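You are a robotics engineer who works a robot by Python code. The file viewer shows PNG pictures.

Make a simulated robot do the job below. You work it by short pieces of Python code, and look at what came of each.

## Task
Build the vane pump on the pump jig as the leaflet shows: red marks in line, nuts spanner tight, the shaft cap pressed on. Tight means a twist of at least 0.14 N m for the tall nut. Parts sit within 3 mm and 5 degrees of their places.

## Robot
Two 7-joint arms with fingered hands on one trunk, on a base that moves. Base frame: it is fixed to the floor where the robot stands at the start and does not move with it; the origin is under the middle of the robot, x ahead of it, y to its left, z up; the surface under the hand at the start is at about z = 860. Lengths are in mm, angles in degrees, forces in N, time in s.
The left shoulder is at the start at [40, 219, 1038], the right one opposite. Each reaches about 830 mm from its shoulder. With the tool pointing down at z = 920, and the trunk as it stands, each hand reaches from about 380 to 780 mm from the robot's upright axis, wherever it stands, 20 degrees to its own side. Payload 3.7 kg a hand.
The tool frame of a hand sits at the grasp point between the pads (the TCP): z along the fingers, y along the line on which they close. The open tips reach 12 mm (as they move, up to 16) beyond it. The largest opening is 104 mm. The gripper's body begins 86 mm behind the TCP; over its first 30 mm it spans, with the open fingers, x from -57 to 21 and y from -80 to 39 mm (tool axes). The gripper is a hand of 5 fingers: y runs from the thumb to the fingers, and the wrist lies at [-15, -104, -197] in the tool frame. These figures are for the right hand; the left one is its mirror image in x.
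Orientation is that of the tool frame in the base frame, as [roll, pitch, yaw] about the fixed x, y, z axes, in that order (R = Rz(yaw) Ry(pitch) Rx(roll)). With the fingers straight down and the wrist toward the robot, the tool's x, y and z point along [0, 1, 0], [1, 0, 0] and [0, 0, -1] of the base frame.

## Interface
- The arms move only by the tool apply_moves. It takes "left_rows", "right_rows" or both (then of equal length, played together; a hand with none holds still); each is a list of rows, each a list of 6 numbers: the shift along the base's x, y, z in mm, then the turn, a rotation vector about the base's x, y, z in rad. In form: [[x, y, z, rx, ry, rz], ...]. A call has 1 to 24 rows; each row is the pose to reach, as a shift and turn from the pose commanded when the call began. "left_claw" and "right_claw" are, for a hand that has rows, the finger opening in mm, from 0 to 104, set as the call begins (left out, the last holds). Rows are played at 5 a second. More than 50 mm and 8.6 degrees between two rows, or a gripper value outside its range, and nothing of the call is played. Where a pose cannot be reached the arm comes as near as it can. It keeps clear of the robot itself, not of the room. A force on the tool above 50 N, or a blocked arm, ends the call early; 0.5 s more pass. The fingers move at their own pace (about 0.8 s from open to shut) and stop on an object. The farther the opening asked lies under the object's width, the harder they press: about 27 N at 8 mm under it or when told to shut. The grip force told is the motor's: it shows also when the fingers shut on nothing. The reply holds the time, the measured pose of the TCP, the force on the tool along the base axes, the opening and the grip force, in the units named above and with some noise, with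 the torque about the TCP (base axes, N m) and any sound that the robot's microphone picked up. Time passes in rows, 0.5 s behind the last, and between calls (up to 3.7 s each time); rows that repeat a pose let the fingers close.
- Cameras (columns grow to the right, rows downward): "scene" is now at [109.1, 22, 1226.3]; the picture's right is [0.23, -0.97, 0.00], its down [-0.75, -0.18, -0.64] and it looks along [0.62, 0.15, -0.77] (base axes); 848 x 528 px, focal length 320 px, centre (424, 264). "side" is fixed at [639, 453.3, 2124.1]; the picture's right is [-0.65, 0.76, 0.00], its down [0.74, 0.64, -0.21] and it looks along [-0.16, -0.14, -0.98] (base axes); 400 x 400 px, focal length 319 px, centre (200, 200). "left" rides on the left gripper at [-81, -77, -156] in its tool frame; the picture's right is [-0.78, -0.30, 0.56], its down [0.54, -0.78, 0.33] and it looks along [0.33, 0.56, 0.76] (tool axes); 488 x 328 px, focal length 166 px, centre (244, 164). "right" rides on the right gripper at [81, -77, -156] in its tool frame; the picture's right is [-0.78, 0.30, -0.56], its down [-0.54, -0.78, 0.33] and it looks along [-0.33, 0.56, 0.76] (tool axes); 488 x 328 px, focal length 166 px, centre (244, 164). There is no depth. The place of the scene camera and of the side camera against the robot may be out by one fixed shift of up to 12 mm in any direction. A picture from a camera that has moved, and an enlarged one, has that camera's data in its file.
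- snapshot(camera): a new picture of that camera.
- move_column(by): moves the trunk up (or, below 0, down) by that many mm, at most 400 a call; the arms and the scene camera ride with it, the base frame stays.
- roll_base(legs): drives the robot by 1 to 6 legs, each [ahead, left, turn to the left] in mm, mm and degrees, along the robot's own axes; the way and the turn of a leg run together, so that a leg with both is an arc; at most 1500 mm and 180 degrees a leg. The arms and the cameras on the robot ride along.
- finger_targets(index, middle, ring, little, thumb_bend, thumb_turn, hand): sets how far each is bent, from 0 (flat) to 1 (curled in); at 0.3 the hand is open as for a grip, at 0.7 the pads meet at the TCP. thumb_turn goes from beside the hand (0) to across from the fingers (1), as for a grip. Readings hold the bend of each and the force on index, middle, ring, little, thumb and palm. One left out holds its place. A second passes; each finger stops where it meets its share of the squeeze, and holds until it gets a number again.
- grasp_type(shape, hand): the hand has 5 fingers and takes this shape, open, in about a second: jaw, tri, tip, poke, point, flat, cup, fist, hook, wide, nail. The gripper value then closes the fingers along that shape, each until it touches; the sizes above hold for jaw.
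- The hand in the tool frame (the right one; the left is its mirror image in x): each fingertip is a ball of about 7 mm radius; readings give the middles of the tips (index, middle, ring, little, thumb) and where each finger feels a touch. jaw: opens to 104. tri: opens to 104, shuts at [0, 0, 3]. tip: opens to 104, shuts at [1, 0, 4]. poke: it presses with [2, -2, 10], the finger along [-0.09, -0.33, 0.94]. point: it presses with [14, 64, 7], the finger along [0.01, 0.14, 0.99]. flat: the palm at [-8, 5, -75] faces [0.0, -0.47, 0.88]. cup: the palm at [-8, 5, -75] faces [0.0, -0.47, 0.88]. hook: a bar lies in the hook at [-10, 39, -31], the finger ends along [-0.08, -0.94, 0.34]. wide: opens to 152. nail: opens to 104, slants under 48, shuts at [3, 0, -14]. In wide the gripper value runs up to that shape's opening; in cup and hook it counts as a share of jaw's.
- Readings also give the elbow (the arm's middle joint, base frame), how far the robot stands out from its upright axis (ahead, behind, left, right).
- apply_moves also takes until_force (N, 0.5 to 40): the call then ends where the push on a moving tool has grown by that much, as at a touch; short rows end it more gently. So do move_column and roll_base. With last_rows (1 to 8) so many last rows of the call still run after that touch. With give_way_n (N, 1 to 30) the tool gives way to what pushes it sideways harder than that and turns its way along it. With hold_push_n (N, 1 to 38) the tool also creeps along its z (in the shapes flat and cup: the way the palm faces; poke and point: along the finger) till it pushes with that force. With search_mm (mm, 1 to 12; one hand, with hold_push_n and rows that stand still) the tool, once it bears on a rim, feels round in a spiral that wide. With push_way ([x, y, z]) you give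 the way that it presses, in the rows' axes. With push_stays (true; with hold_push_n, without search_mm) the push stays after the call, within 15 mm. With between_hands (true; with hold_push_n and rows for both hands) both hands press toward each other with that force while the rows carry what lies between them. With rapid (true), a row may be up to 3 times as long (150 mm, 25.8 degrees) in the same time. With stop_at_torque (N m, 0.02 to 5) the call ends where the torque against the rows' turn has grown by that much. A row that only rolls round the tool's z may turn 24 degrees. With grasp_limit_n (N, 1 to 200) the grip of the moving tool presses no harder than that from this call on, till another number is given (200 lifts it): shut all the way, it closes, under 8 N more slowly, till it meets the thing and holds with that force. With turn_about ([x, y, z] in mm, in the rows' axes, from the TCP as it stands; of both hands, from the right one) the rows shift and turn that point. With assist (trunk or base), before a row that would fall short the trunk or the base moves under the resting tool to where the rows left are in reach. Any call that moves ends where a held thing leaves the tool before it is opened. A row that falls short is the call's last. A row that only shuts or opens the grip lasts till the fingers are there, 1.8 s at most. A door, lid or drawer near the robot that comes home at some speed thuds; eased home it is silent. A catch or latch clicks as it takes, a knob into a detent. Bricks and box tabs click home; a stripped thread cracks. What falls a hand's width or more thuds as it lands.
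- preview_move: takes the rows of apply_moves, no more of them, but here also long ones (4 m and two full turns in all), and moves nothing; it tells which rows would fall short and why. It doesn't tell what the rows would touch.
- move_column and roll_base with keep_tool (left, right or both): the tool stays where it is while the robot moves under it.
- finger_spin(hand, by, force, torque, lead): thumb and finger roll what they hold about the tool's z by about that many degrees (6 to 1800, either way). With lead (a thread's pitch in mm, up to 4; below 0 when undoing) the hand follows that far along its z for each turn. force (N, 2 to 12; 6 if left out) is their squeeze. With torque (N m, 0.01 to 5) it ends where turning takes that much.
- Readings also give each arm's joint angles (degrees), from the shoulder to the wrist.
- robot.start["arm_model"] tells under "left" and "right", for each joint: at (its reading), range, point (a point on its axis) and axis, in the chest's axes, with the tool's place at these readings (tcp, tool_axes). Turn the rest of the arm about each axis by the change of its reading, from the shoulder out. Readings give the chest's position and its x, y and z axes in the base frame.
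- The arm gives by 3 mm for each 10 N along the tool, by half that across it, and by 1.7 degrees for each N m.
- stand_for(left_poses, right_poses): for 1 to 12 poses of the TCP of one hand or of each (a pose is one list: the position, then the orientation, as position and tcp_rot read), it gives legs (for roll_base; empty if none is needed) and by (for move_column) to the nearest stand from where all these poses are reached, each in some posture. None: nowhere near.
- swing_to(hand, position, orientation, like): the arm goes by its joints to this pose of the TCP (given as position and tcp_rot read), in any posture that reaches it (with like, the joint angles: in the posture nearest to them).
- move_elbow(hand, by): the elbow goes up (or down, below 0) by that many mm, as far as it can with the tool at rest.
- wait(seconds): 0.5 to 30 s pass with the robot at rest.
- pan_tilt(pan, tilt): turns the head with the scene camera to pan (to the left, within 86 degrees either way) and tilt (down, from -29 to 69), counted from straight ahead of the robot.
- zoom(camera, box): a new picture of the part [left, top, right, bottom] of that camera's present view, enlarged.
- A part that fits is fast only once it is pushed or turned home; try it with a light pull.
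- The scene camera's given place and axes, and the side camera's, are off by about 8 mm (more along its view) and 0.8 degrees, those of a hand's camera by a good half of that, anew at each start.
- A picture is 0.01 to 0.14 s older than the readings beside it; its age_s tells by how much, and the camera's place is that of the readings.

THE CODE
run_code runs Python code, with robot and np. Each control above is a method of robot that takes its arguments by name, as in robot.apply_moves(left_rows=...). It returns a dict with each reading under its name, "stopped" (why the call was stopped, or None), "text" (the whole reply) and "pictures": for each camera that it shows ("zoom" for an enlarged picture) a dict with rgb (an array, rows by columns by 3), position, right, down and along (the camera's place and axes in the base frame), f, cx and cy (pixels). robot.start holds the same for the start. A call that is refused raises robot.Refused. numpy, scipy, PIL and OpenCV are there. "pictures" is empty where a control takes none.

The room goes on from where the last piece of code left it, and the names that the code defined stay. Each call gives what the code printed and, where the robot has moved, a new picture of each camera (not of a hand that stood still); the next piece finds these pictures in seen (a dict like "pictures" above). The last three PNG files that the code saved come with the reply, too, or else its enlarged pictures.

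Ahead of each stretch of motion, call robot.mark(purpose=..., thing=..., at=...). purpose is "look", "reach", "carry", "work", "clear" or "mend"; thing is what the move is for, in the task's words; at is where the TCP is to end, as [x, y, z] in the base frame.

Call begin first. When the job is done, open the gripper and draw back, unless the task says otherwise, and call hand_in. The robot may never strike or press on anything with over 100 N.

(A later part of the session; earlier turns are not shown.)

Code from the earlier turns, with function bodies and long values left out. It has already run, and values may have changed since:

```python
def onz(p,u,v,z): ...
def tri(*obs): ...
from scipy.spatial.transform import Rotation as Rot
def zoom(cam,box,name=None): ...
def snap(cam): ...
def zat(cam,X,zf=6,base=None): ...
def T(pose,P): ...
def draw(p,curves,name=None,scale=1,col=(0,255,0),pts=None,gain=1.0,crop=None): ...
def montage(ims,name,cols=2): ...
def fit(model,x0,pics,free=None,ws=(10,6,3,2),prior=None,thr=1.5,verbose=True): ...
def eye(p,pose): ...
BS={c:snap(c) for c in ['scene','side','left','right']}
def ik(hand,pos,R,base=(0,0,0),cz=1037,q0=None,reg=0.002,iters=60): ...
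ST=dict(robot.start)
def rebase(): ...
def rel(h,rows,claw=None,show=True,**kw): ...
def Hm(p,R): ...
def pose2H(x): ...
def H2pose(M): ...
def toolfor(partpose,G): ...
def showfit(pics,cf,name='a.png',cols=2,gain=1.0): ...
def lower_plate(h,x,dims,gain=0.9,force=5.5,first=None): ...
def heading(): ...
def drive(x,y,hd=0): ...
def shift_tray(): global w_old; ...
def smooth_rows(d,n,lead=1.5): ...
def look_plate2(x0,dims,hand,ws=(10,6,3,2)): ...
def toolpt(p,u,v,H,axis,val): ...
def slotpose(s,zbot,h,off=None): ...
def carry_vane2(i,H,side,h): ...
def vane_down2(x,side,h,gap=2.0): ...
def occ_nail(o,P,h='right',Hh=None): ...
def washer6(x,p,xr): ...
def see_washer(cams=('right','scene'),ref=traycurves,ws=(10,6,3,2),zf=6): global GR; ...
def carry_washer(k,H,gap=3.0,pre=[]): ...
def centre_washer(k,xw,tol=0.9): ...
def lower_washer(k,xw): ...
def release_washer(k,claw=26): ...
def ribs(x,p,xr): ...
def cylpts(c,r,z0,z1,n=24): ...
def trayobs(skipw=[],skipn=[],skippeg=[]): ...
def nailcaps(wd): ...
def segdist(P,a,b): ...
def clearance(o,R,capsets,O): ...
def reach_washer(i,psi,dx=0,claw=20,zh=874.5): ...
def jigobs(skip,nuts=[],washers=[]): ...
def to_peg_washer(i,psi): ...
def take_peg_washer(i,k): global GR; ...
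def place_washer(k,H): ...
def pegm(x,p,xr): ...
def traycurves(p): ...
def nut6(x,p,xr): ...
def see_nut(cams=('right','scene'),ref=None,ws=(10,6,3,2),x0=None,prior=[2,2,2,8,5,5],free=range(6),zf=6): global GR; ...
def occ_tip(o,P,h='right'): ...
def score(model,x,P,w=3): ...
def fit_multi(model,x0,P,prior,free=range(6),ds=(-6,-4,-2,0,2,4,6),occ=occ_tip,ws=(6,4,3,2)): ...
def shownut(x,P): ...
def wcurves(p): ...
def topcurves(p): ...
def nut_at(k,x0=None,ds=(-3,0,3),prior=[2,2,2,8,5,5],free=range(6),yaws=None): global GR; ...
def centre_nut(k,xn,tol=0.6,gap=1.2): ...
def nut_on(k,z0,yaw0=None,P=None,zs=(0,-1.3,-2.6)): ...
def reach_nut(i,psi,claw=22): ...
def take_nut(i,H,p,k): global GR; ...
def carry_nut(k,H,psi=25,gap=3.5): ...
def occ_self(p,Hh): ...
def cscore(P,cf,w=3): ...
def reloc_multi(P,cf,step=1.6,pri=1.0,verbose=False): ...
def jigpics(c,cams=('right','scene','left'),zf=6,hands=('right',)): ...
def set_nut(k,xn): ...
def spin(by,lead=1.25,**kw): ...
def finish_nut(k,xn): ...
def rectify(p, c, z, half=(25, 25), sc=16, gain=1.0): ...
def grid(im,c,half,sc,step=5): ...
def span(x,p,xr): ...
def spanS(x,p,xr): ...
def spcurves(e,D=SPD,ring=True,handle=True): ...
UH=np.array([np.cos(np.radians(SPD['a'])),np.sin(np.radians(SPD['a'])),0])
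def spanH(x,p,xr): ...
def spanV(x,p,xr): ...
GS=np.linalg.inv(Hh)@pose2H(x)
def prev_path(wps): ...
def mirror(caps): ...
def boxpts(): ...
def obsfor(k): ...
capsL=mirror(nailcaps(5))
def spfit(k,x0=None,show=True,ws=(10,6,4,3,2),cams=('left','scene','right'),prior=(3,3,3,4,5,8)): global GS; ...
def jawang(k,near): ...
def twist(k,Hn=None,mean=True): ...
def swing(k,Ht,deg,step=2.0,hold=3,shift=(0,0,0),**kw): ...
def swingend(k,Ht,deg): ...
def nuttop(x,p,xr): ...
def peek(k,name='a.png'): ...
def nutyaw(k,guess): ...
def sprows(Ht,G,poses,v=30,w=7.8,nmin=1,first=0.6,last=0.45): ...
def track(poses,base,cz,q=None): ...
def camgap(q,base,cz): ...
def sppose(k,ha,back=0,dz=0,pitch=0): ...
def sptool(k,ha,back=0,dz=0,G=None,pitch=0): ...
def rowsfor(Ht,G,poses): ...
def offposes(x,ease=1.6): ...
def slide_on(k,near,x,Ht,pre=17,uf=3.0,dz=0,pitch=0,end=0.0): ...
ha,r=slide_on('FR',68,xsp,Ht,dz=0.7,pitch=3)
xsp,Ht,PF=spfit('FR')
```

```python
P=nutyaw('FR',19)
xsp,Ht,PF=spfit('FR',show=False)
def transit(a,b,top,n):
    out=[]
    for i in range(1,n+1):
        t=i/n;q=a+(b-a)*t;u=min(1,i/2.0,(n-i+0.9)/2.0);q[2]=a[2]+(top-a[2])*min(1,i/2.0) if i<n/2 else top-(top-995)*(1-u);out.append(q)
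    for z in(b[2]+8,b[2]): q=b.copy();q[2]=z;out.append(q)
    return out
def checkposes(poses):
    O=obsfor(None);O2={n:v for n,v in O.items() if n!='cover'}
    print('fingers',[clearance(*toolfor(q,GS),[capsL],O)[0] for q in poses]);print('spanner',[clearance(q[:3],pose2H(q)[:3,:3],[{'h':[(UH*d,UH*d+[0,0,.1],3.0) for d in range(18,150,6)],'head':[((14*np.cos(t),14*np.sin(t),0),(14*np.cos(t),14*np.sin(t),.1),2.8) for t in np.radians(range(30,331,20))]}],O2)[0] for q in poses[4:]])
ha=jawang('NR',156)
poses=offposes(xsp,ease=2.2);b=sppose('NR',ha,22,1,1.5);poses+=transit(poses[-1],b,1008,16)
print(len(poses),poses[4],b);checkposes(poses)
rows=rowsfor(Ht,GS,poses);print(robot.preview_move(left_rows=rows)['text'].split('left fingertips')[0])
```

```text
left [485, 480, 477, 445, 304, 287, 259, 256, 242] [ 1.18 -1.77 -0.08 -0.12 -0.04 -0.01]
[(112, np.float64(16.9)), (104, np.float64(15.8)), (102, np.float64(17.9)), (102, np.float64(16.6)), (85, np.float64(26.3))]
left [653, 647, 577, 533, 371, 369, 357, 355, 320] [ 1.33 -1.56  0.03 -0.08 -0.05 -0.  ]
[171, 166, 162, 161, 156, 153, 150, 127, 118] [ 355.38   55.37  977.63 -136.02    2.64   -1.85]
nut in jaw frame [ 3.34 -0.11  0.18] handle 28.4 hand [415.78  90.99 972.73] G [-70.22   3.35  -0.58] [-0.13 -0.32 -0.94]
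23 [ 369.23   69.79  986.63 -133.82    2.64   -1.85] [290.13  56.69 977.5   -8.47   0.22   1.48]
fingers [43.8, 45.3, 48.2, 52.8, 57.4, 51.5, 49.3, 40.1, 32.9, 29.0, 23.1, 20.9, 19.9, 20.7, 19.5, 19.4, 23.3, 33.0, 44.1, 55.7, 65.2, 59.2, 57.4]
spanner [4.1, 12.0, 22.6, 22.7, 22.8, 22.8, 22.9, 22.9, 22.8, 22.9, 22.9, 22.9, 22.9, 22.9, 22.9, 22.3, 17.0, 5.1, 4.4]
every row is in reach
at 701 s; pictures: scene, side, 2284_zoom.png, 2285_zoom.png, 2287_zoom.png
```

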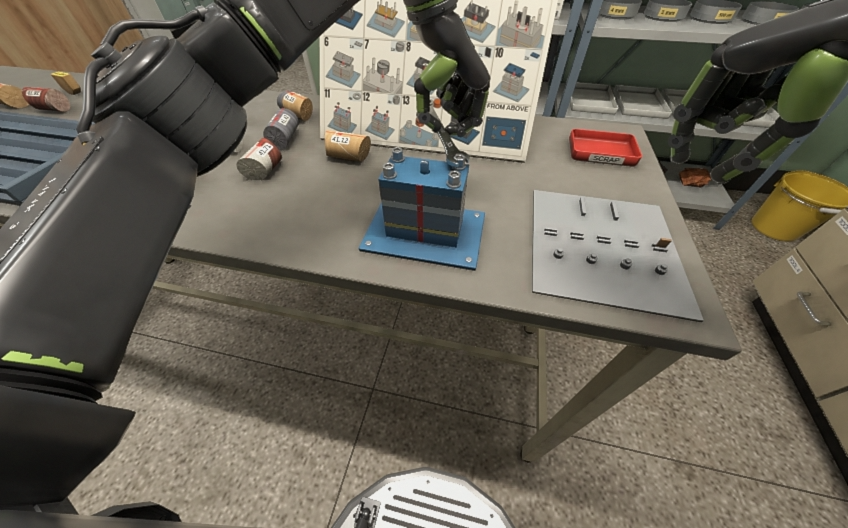

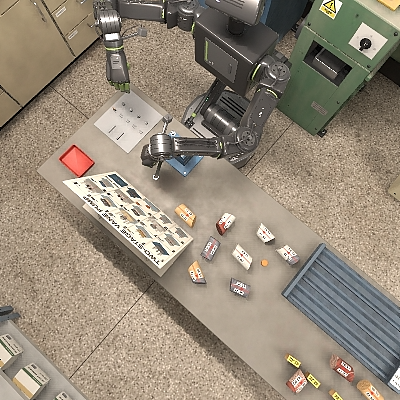

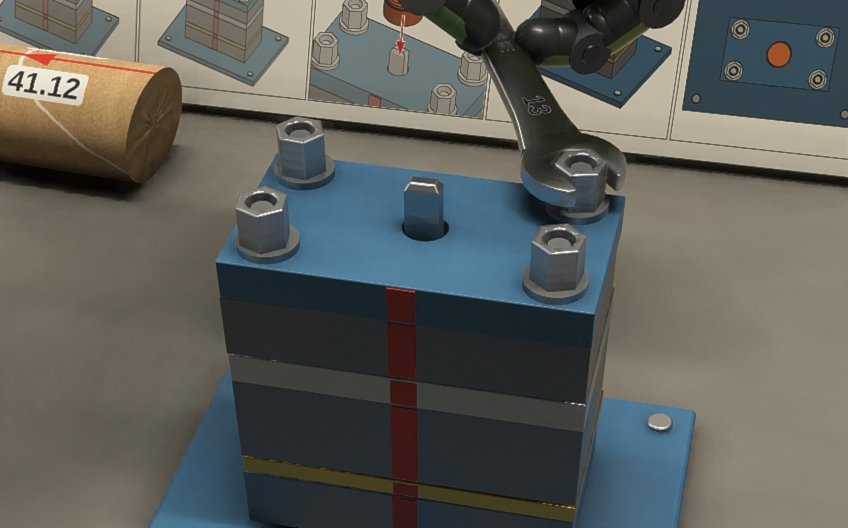

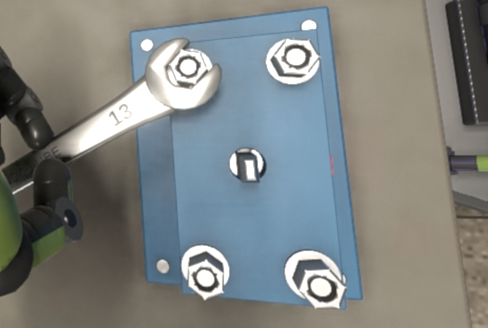

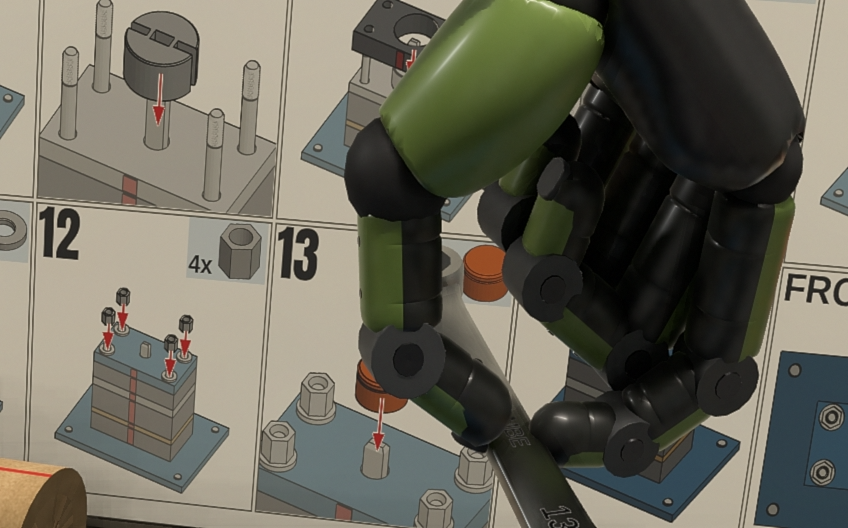

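```python
poses=offposes(xsp,ease=2.6);b=sppose('NR',ha,23,1,1.5);poses+=transit(poses[-1],b,1006,16)
robot.mark(purpose='carry',thing='spanner to the near right tall nut',at=[float(v) for v in toolfor(b,GS)[0]])
r=rel('left',rowsfor(Ht,GS,poses))
print(ST['left_fingertips'],ST['left_joint angles'])
xsp,Ht,PF=spfit('NR')
```

```text
left pos [407.6, 118.4, 1000.3] rot [-160.5, 5.0, 46.2] F [-0.4, -0.5, 0.0] Tq [0.03, 0.0, -0.03] w 0.2 gf 13.4 ff [0.0, 0.0, 0.0, 0.0, 0.0, 0.1]
STOPPED: stopped in row 9 (left hand): the held thing left the tool; the commanded pose is now the measured one
left joints allow a turn about the tool's z of: [50.0, -120.0] | stopped in row 9 (left hand): the held thing left the tool; the commanded pose is now the measured one
[[-4.0, 4.9, -13.2], [8.2, -2.3, -57.8], [25.2, -3.8, -63.6], [36.8, -6.1, -69.2], [-3.4, -4.8, -18.0]] [100.5, 24.1, -68.6, 65.5, 93.5, -99.7, 1.1]
left [767, 744, 733, 657, 462, 426, 424, 408, 404] [ 0.96 -0.61 -0.67 -0.06  0.03 -0.03]
[58, 56, 54, 54, 54, 53, 53, 51, 39] [ 361.3    66.01 1007.38 -117.06   -4.22   -8.45]
nut in jaw frame [ 32.7  -34.96   5.86] handle 47.3 hand [ 406.34  117.66 1000.97] G [-68.77   2.7   -1.42] [-0.13 -0.48 -0.87]
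at 703 s; pictures: scene, left, side, a.png
```

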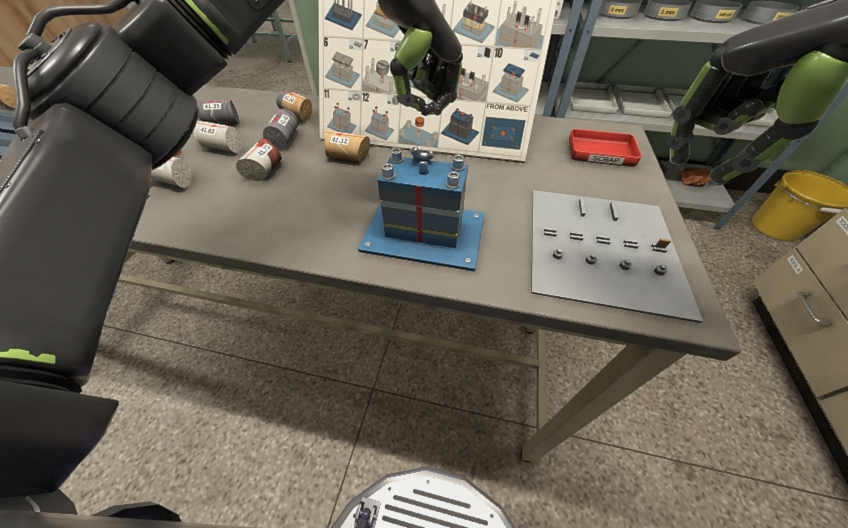

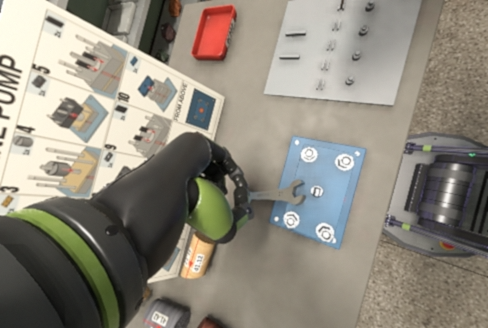

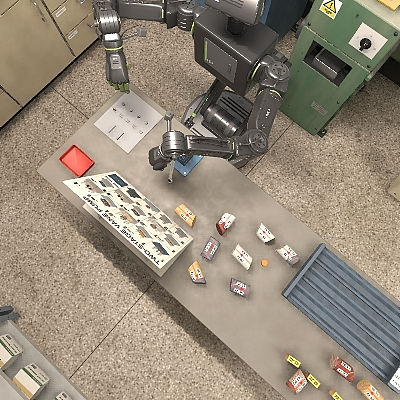

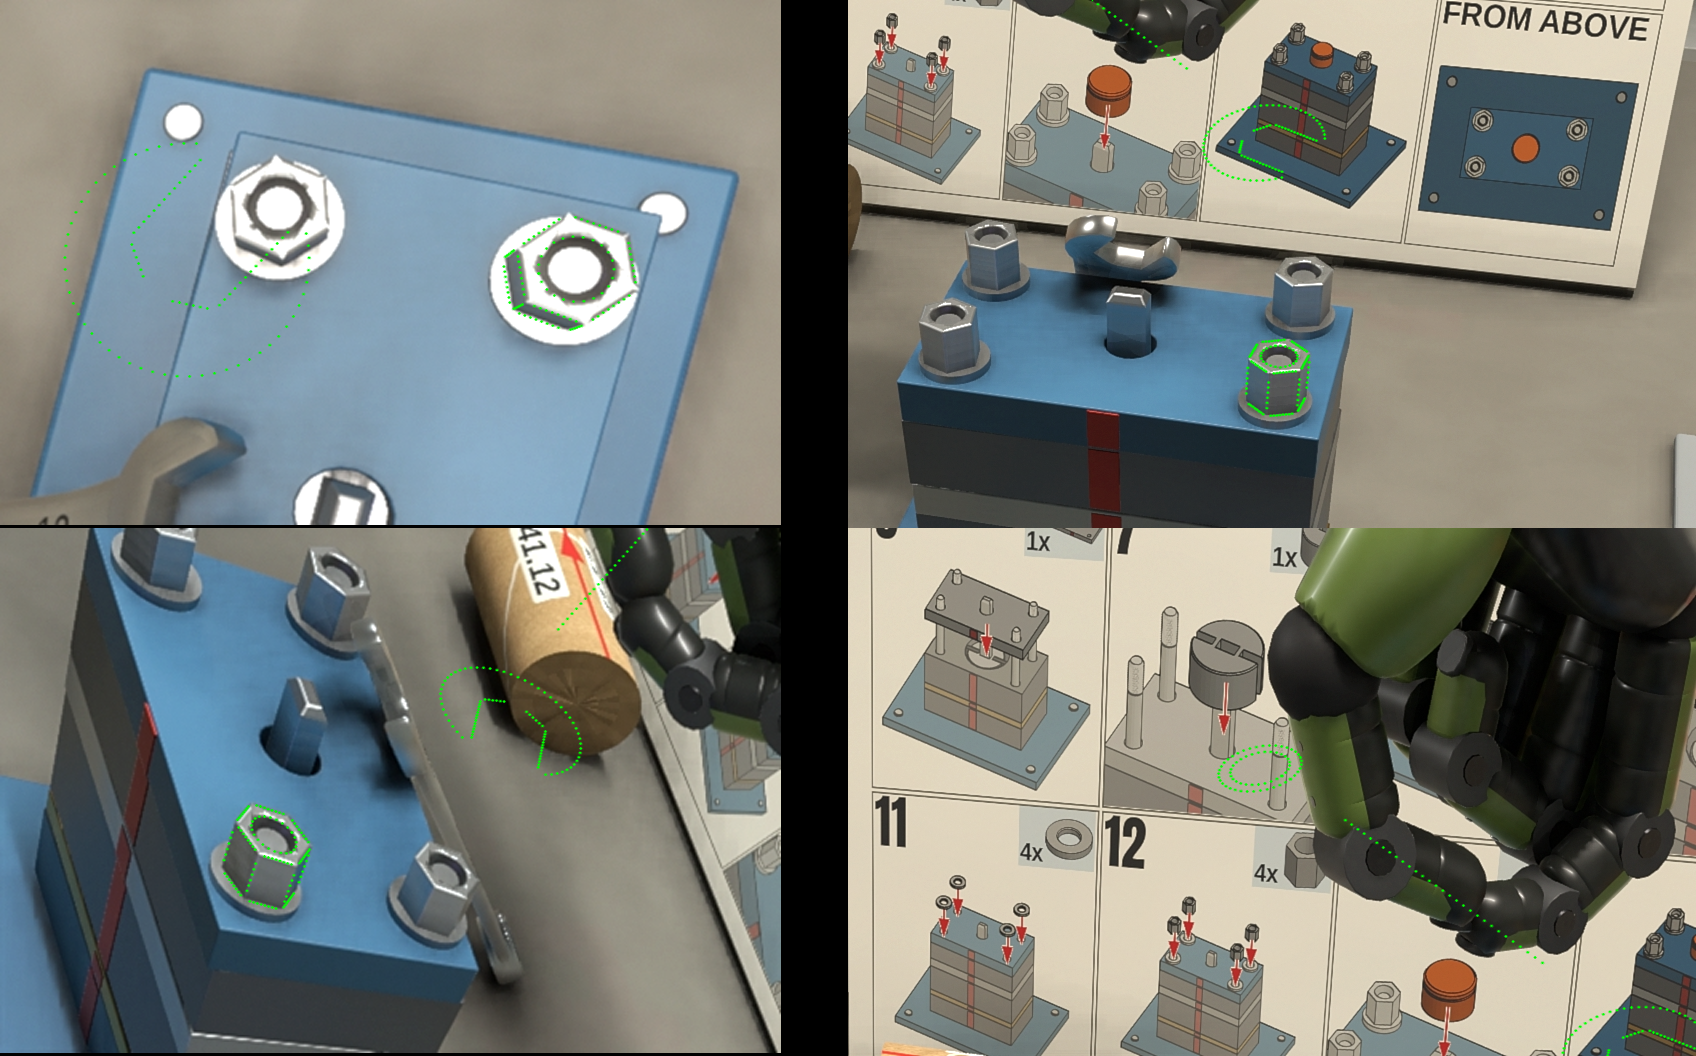

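```python
print(ST['text'].split('head pan')[1])
rebase()
c=np.array([405,105,920.])
P=[zat('left',c,3,BS['left']),zat('right',c,3.5,BS['right']),zat('scene',[360,100,950],5,BS['scene']),zat('side',c,6,BS['side'])]
montage([draw(p,[],scale=1 if p['cam']=='scene' else 1.6 if p['cam']!='side' else 1.3) for p in P],'a.png',2)
```

```text
, tilt: [13.4, 50.5]
stopped in row 9 (left hand): the held thing left the tool; the commanded pose is now the measured one
at 703 s; pictures: a.png
```

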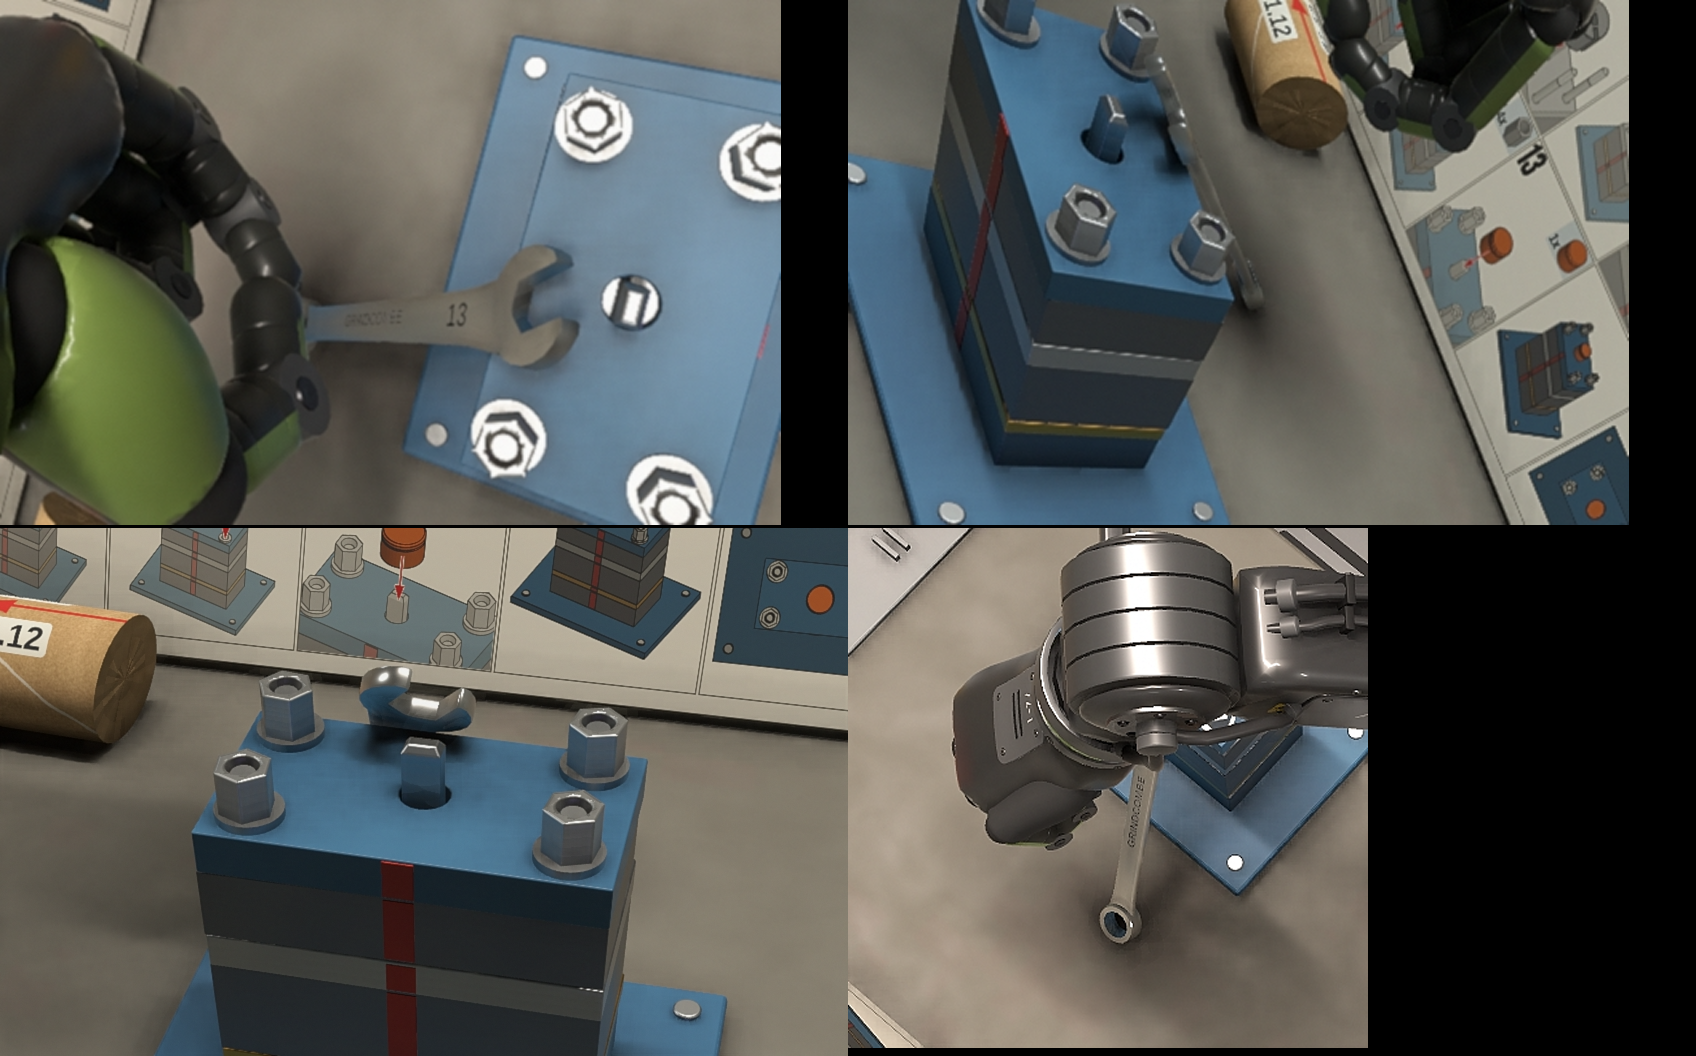

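```python
Pj,far=jigpics([350,100,965],cams=('left','scene','right'),zf=4,hands=('left',))
sd=zat('side',[420,125,915],8,BS['side'])
PF=[p for p in Pj]+[sd,zat('left',[400,120,930],3,BS['left']),zat('right',[420,125,915],4,BS['right'])]
montage([draw(p,[],scale=1 if p['cam']=='scene' else 1.6 if p['cam']!='side' else 1.3) for p in PF],'a.png',2)
```

```text
left [850, 846, 843, 794, 493, 484, 465, 465, 459] [ 1.04 -0.46 -0.8  -0.01  0.   -0.02]
at 703 s; pictures: a.png
```

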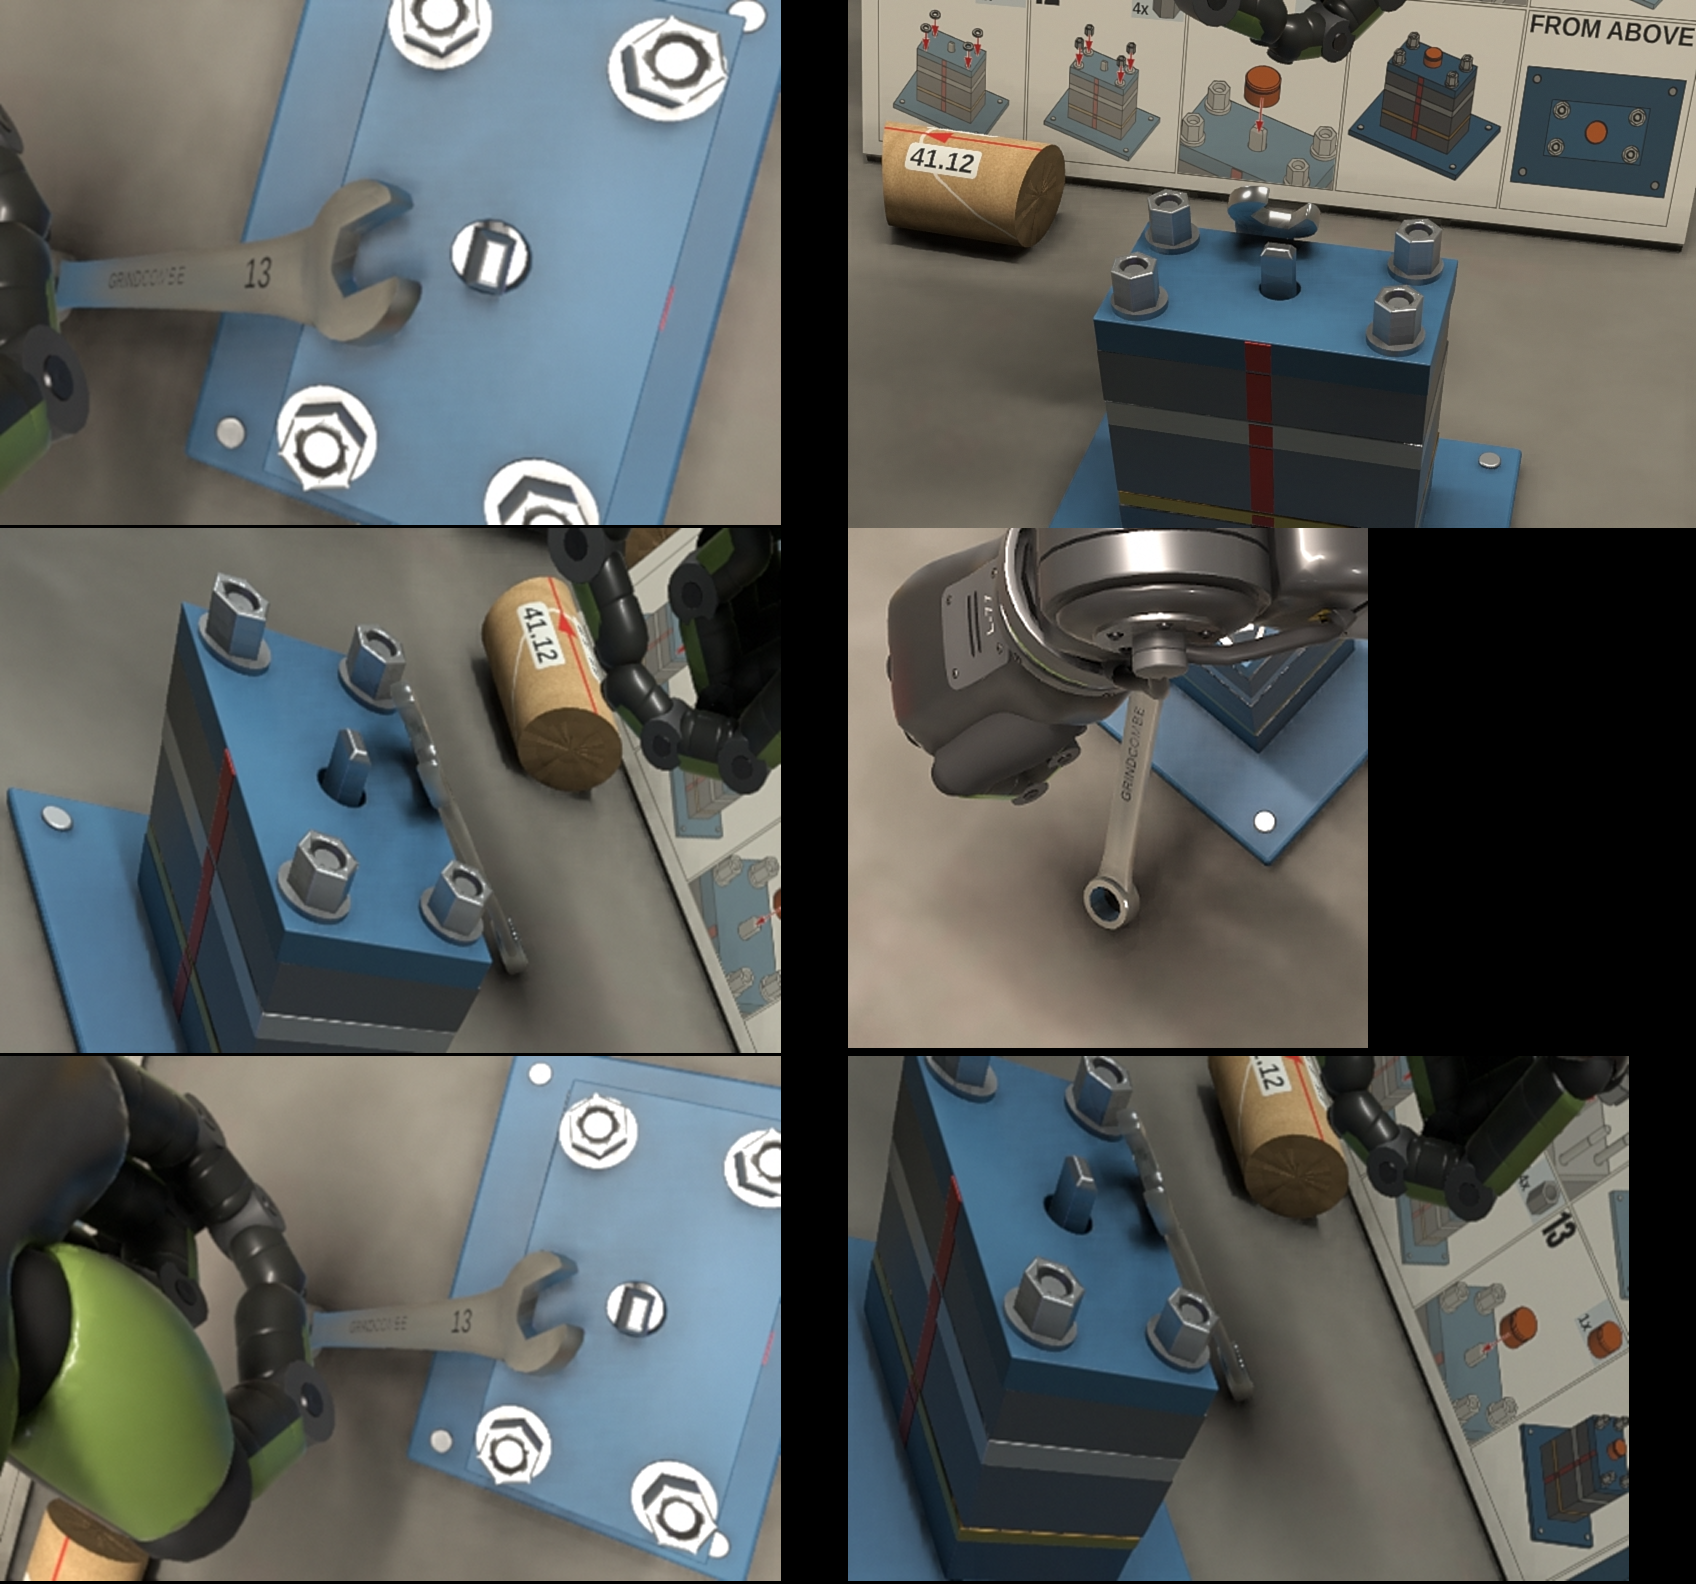

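```python
rc=onz(sd,200,289.5,869.5);hcx,e=tri((PF[0],352/1.6,262/1.6),(PF[1],1275-848,208));print(rc,hcx,e,np.linalg.norm(rc-hcx))
def pose_from_axis(hc,u,roll):
    u=u/np.linalg.norm(u);n=np.cross([0,0,1],u);n/=np.linalg.norm(n);w=np.cross(u,n)
    Rw=np.c_[u,n,w]@Rot.from_rotvec([np.radians(roll),0,0]).as_matrix();Rl=np.c_[UH,np.cross([0,0,1],UH),[0,0,1]]
    return H2pose(Hm(hc,Rw@Rl.T))
def spanL(x,p,xr):
    cs=spcurves(eye(p,xr[:6]),ring=p['cam']=='side',handle=p['cam'] in('side','left'))
    if p['cam']=='side': cs=cs[5:]
    return [T(x[:6],c) for c in cs]
PL=[PF[0],PF[1],sd]
best=[]
for roll in(-25,-15,-5,5,15,25):
    for dz in(-3,0,3):
        x0=pose_from_axis(hcx+[-2,0,dz-2],rc-hcx,roll)
        x=fit(spanL,x0,PL,ws=(12,8,5,3,2),prior=[4,4,4,8,10,10],verbose=False);best.append((score(spanL,x,PL),x))
best.sort(key=lambda b:-b[0])
for b in best[:4]: print(round(b[0]),b[1])
XL=best[0][1];ML=pose2H(XL);print('u',ML[:3,:3]@UH,'normal',ML[:3,2],'ring',T(XL,UH*149),'pinch',T(XL,UH*68))
showfit([PF[0],PF[1],PF[2],sd],lambda p:span(XL,p,XL),'a.png',2)
```

```text
[446.77 143.89 869.5 ] [355.87 100.51 981.86] [0.2, 0.2] 150.8936928367694
159 [ 354.02  100.24  980.86 -148.05    2.03   50.84]
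159 [ 354.02  100.25  980.83 -148.1     2.13   50.86]
157 [ 354.02  100.23  980.82 -148.1     2.15   50.86]
154 [ 354.61  101.05  974.89 -148.37   -0.16   51.56]
u [ 0.61  0.3  -0.74] normal [ 0.78 -0.03  0.63] ring [444.95 144.22 871.32] pinch [395.52 120.31 930.86]
at 703 s; pictures: a.png
```

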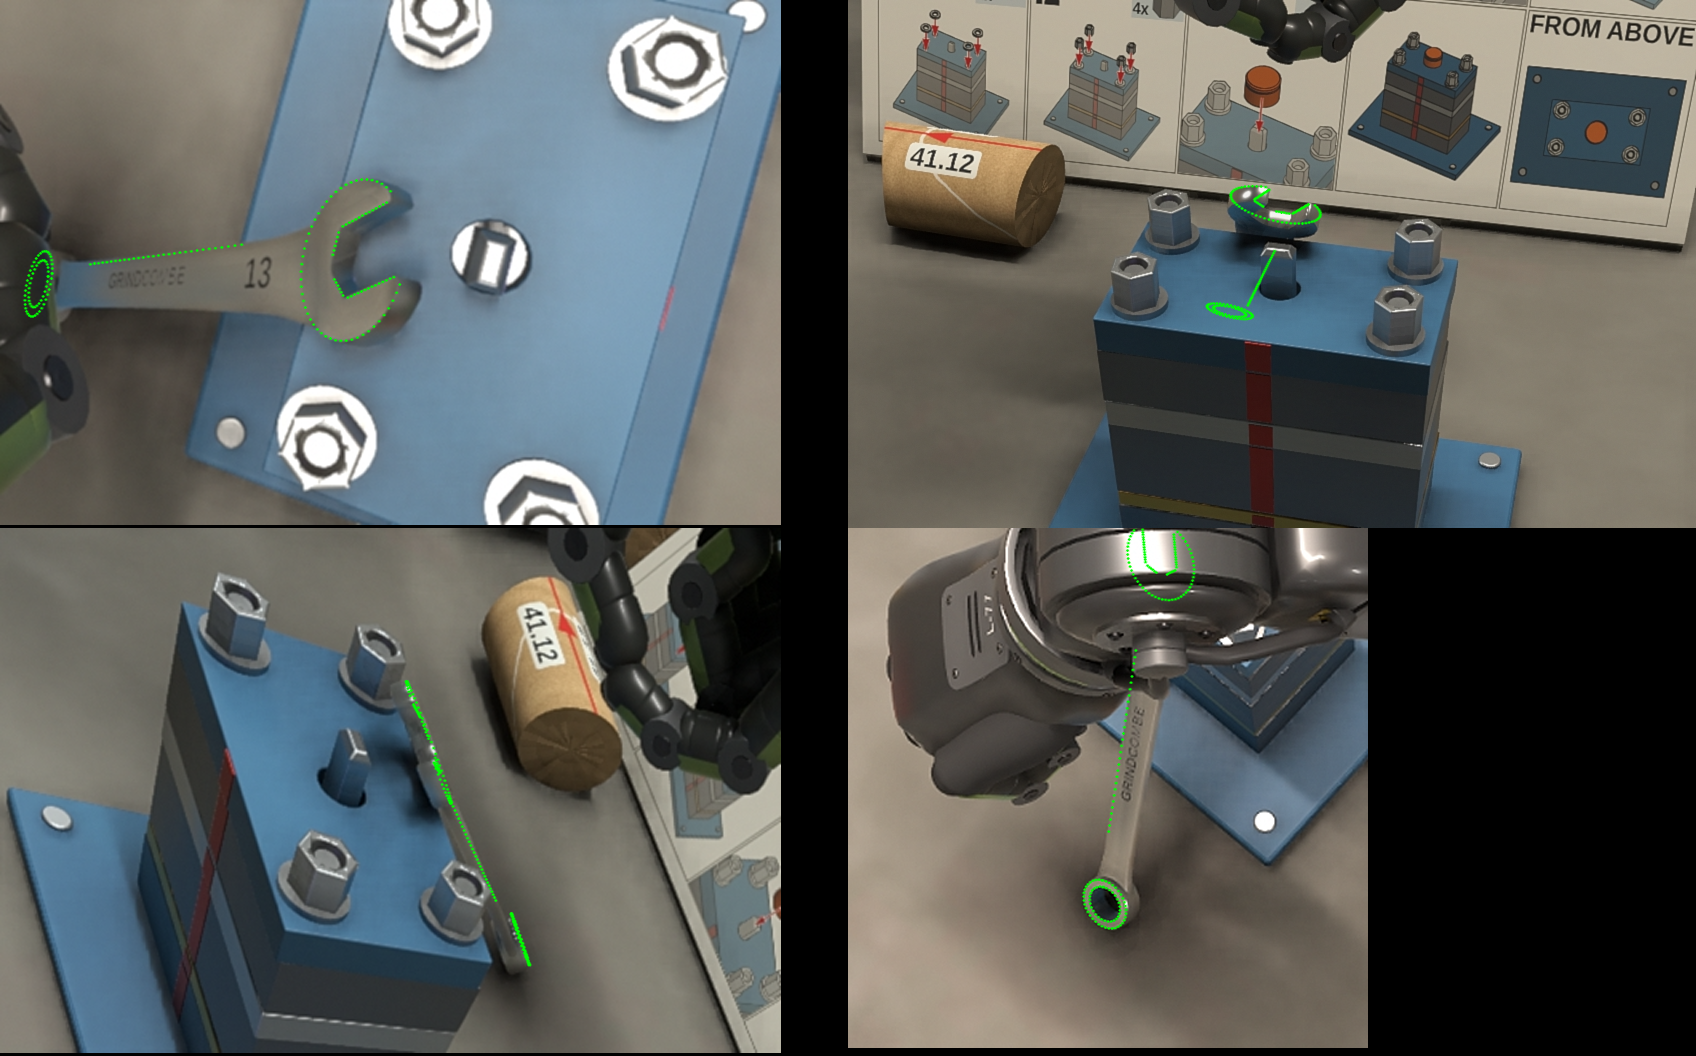

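```python
uL=ML[:3,:3]@UH;nL=ML[:3,2];sL=np.cross(nL,uL)
RG=np.c_[uL,-sL,-nL];print(np.linalg.det(RG))
def gripL(d=70,up=0): return T(XL,UH*d)-RG@np.array([2.0,0,2.5])+nL*up,RG
q0=np.array(ST['left_joint angles'])
for base in((-131,-5,0.3),(-60,-5,0),(0,-5,0),(-60,80,0),(0,80,0),(-60,160,0),(0,160,0)):
    o=[]
    for cz in(1026,1126,1200):
        q,e,m,el=ik('left',*gripL(70,25),base,cz,q0,iters=90);q2,e2,m2,el2=ik('left',*gripL(70,0),base,cz,q)
        o.append(f'cz{cz} e{e:.0f} m{m:.0f}/{m2:.0f} q{q.round(0)} cg{camgap(q2,0,0):.0f}')
    print(base,' | '.join(o))
p,R=gripL();print('wrist',p+R@[15,-104,-197])
rpy=Rot.from_matrix(R).as_euler('xyz',degrees=True)
print(robot.stand_for(left_poses=[[float(v) for v in [*gripL(70,u_)[0],*rpy]] for u_ in(0,30)])['text'])
a=zoom('side',[50,150,210,310]);b=snap('right');montage([draw(a,[],scale=2),draw(b,[],scale=2)],'a.png',2);PLf=(a,b)
```

```text
0.9999999999999992
(-131, -5, 0.3) cz1026 e42 m0/0 q[  96.    3.  -66.    6.  111. -115.  -38.] cg70 | cz1126 e37 m0/0 q[  86.    3.  -65.    6.  106. -115.  -44.] cg61 | cz1200 e47 m4/5 q[  78.    8.  -64.   17.  104. -111.  -43.] cg64
(-60, -5, 0) cz1026 e0 m1/6 q[  91.   20.  -74.   42.  129. -114.  -20.] cg95 | cz1126 e0 m7/11 q[  81.   20.  -74.   43.  123. -108.  -27.] cg91 | cz1200 e0 m10/14 q[  74.   17.  -73.   37.  116. -105.  -35.] cg84
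(0, -5, 0) cz1026 e0 m10/13 q[  87.   32.  -72.   70.  133. -105.   -8.] cg104 | cz1126 e0 m16/18 q[ 76.  33. -73.  70. 126. -99. -16.] cg101 | cz1200 e0 m19/21 q[ 69.  31. -73.  66. 120. -96. -22.] cg97
(-60, 80, 0) cz1026 e0 m5/10 q[  89.    9.  -69.   38.  124. -110.  -15.] cg100 | cz1126 e0 m11/15 q[  80.   10.  -70.   39.  118. -104.  -22.] cg97 | cz1200 e0 m13/17 q[  73.    6.  -69.   32.  112. -102.  -30.] cg91
(0, 80, 0) cz1026 e0 m14/17 q[  85.   21.  -68.   67.  128. -101.   -1.] cg107 | cz1126 e0 m19/22 q[ 75.  22. -70.  68. 121. -96.  -9.] cg105 | cz1200 e0 m22/25 q[ 68.  20. -71.  64. 116. -93. -16.] cg103
(-60, 160, 0) cz1026 e0 m5/11 q[  91.   -6.  -63.   23.  115. -110.  -17.] cg102 | cz1126 e0 m11/16 q[  81.   -5.  -65.   25.  111. -104.  -23.] cg98 | cz1200 e2 m2/0 q[  78.  -14.  -54.    4.   95. -103.  -39.] cg40
(0, 160, 0) cz1026 e0 m17/20 q[ 85.   9. -66.  60. 123. -98.   2.] cg108 | cz1126 e0 m22/25 q[ 75.  10. -69.  61. 117. -93.  -6.] cg107 | cz1200 e0 m24/27 q[ 68.   8. -70.  56. 112. -91. -13.] cg105
wrist [ 542.31  217.87 1071.49]
legs: [[225.0, 0.0, 0.0]]
by: 0.0
at 703 s; pictures: scene, side, a.png
```

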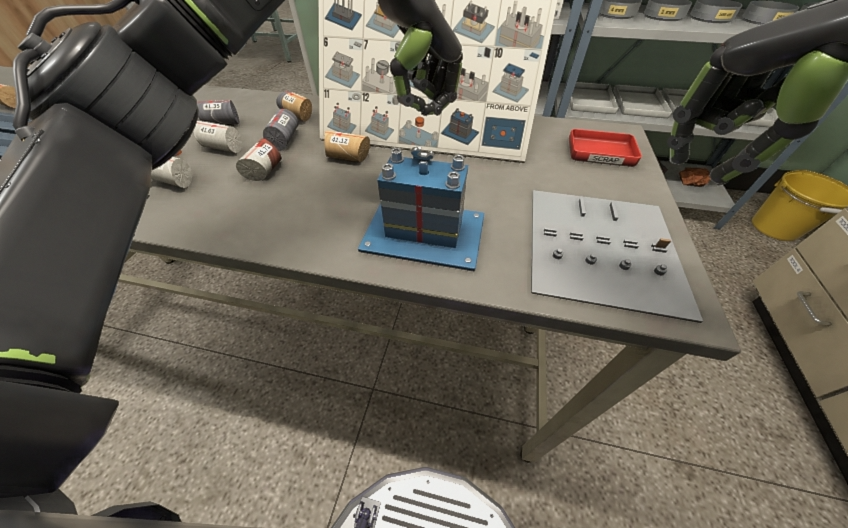

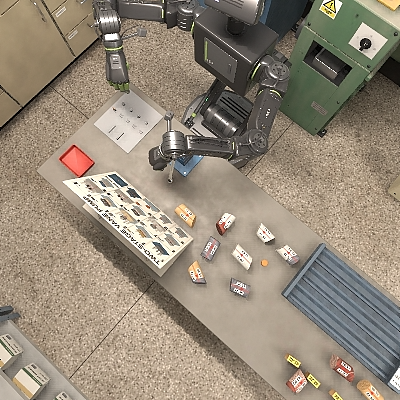

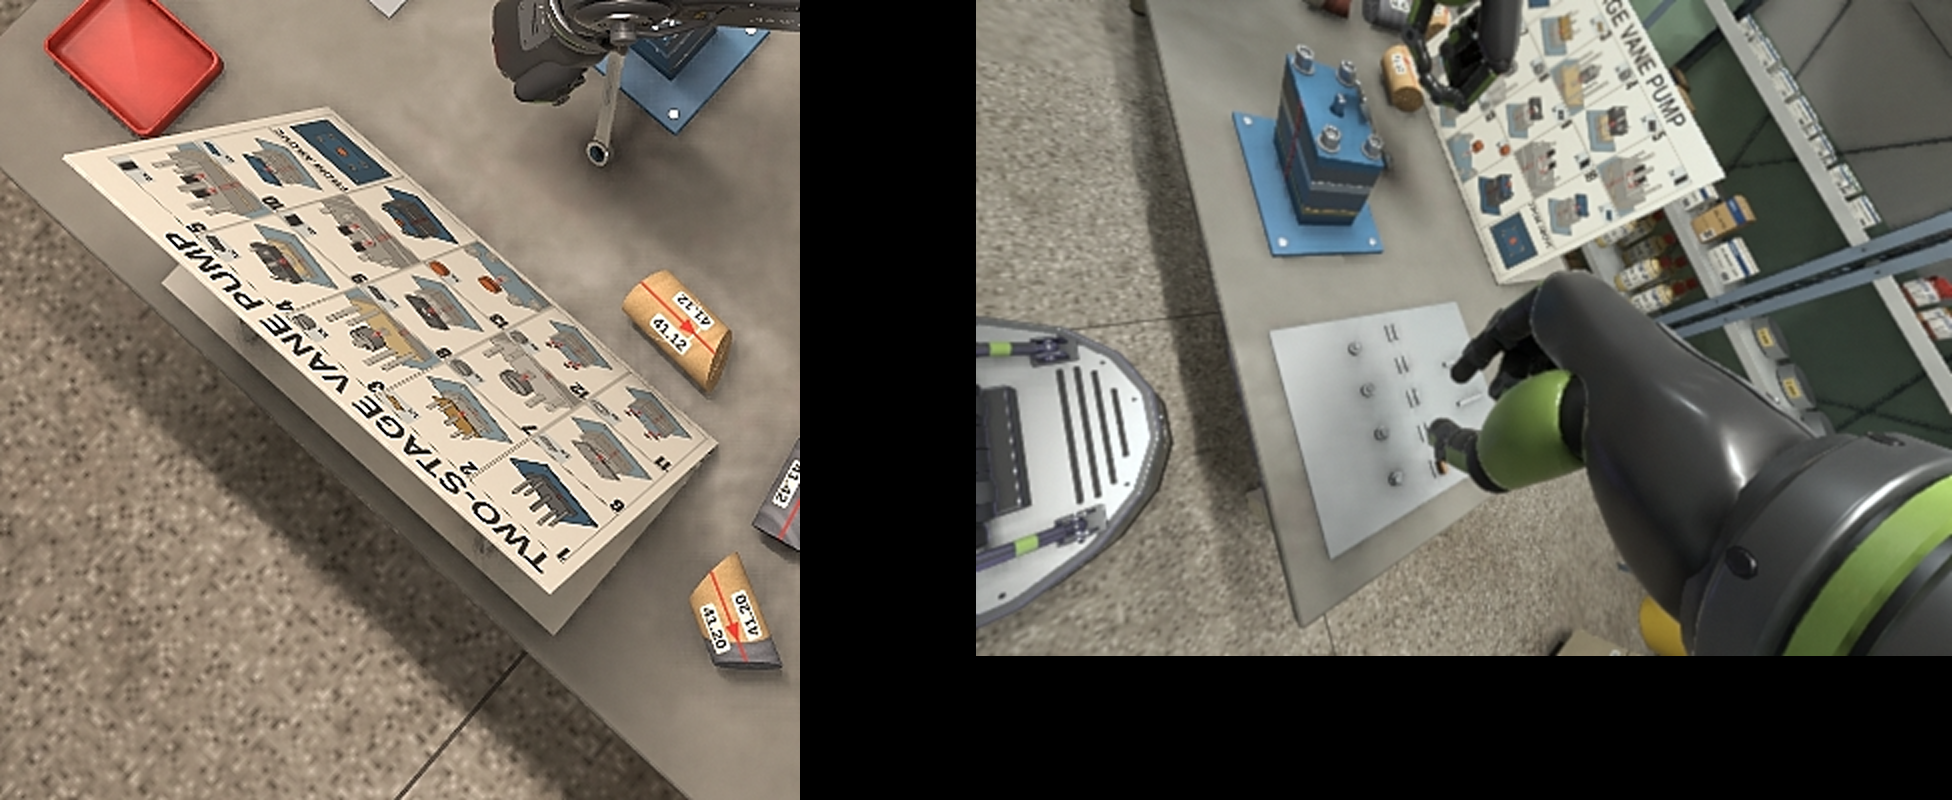

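```python
a,b=PLf
TR,e=tri((a,65/2,155/2),(b,(1725-976)/2,178/2));print(TR,e)
BR,e=tri((a,330/2,108/2),(b,(1503-976)/2,283/2));print(BR,e)
TL=onz(a,551/2,594/2,TR[2]);BL=onz(a,718/2,443/2,BR[2]);print(TL,BL)
nLf=np.cross(BL-BR,TR-BR);nLf/=np.linalg.norm(nLf);nLf*=-np.sign(nLf[0]);print(nLf)
dl=lambda X:float((np.array(X)-BR)@nLf)
for up in(0,15,30):
    p,R=gripL(70,up);print(up,'wrist',round(dl(p+R@[15,-104,-197])),'cam',round(dl(p+R@[-81,-77,-156])),'corners',[round(dl(p+R@[x_,y_,z_])) for x_,y_,z_ in((58,39,-86),(58,39,-129),(58,-80,-129),(58,74,-40),(58,-20,-170))])
print('core',onz(a,678/2,330/2,885))
# tri grip: level hand
Gt=np.linalg.inv(Hm(*gripL(70)))@ML;print(Gt.round(2))
for base in((-131,-5,0.3),(-30,-5,0),(0,-5,0),(0,80,0),(0,-80,0),(-30,-80,0)):
  for cz in(1026,1100):
    q=q0.copy();o=[]
    for k,a_,b_ in(('NL',60,0),('NL',112,22),('NL',172,22),('NR',136,0),('NR',156,22),('NR',176,0),('NR',196,22),('NR',216,22)):
        q,e,m,el=ik('left',*sptool(k,a_,b_,G=Gt),base,cz,q);o.append(f'{k}{a_}: e{e:.0f} m{m:.0f}')
    print(base,cz,' | '.join(o),q.round(0),el.round(0))
```

```text
[ 711.41  -49.49 1124.72] [1.3, 1.3]
[563.52 -48.63 871.16] [3.7, 3.7]
[ 709.29  372.03 1124.72] [558.32 370.36 871.16]
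[-0.86 -0.01  0.5 ]
0 wrist 116 cam 210 corners [80, 65, 95, 87, 66]
15 wrist 111 cam 205 corners [75, 60, 90, 82, 60]
30 wrist 106 cam 200 corners [70, 54, 85, 77, 55]
core [513.73 289.91 885.  ]
[[ -0.96   0.27  -0.   -68.  ]
 [  0.27   0.96  -0.     0.  ]
 [  0.    -0.    -1.     2.5 ]
 [  0.     0.     0.     1.  ]]
(-131, -5, 0.3) 1026 NL60: e0 m36 | NL112: e0 m16 | NL172: e0 m15 | NR136: e0 m18 | NR156: e0 m17 | NR176: e0 m13 | NR196: e0 m2 | NR216: e2 m0 [ 144.  -19. -140.   71.  164. -107.  172.] [  95.  101. 1257.]
(-131, -5, 0.3) 1100 NL60: e0 m30 | NL112: e0 m10 | NL172: e0 m9 | NR136: e0 m21 | NR156: e0 m16 | NR176: e0 m8 | NR196: e1 m0 | NR216: e5 m0 [ 140.  -22. -144.   77.  164.  -96.  172.] [ 108.   84. 1310.]
(-30, -5, 0) 1026 NL60: e0 m15 | NL112: e9 m0 | NL172: e0 m7 | NR136: e0 m12 | NR156: e0 m14 | NR176: e0 m6 | NR196: e0 m0 | NR216: e50 m0 [ 159.  -17. -132.   92.  164.  -99.  172.] [ 131.  108. 1301.]
(-30, -5, 0) 1100 NL60: e0 m9 | NL112: e61 m0 | NL172: e0 m0 | NR136: e0 m6 | NR156: e0 m5 | NR176: e0 m0 | NR196: e1 m0 | NR216: e51 m0 [ 153.  -21. -134.   98.  164.  -87.  172.] [ 153.   84. 1353.]
(0, -5, 0) 1026 NL60: e0 m10 | NL112: e33 m0 | NL172: e0 m5 | NR136: e0 m9 | NR156: e0 m11 | NR176: e0 m3 | NR196: e4 m0 | NR216: e65 m0 [ 162.  -16. -129.   97.  164.  -98.  172.] [ 141.  109. 1309.]
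(0, -5, 0) 1100 NL60: e0 m3 | NL112: e92 m0 | NL172: e0 m0 | NR136: e0 m2 | NR156: e0 m3 | NR176: e0 m0 | NR196: e6 m0 | NR216: e66 m0 [ 157.  -21. -131.  102.  164.  -85.  172.] [ 166.   83. 1362.]
(0, 80, 0) 1026 NL60: e0 m9 | NL112: e3 m0 | NL172: e0 m3 | NR136: e0 m21 | NR156: e0 m9 | NR176: e0 m1 | NR196: e23 m0 | NR216: e86 m0 [ 156.  -23. -125.   78.  164. -105.  172.] [ 164.  159. 1284.]
(0, 80, 0) 1100 NL60: e0 m3 | NL112: e58 m0 | NL172: e0 m0 | NR136: e0 m13 | NR156: e0 m3 | NR176: e0 m0 | NR196: e33 m0 | NR216: e92 m0 [ 151.  -23. -126.   85.  164.  -93.  172.] [ 188.  159. 1345.]
(0, -80, 0) 1026 NL60: e0 m14 | NL112: e24 m0 | NL172: e0 m2 | NR136: e0 m0 | NR156: e0 m4 | NR176: e0 m5 | NR196: e0 m0 | NR216: e37 m0 [ 166.   -7. -134.  111.  164.  -92.  172.] [ 127.   87. 1328.]
(0, -80, 0) 1100 NL60: e0 m8 | NL112: e84 m0 | NL172: e44 m0 | NR136: e52 m0 | NR156: e28 m0 | NR176: e0 m0 | NR196: e0 m0 | NR216: e38 m0 [ 160.  -13. -137.  116.  164.  -78.  172.] [ 156.   54. 1384.]
(-30, -80, 0) 1026 NL60: e0 m20 | NL112: e2 m0 | NL172: e0 m6 | NR136: e0 m4 | NR156: e0 m7 | NR176: e0 m7 | NR196: e0 m0 | NR216: e21 m0 [ 162.   -7. -137.  106.  164.  -94.  172.] [ 117.   85. 1321.]
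(-30, -80, 0) 1100 NL60: e0 m14 | NL112: e51 m0 | NL172: e9 m0 | NR136: e21 m0 | NR156: e0 m0 | NR176: e0 m1 | NR196: e0 m0 | NR216: e23 m0 [ 157.  -13. -140.  111.  164.  -80.  172.] [ 144.   54. 1376.]
at 703 s; pictures: none, as the robot has not moved
```

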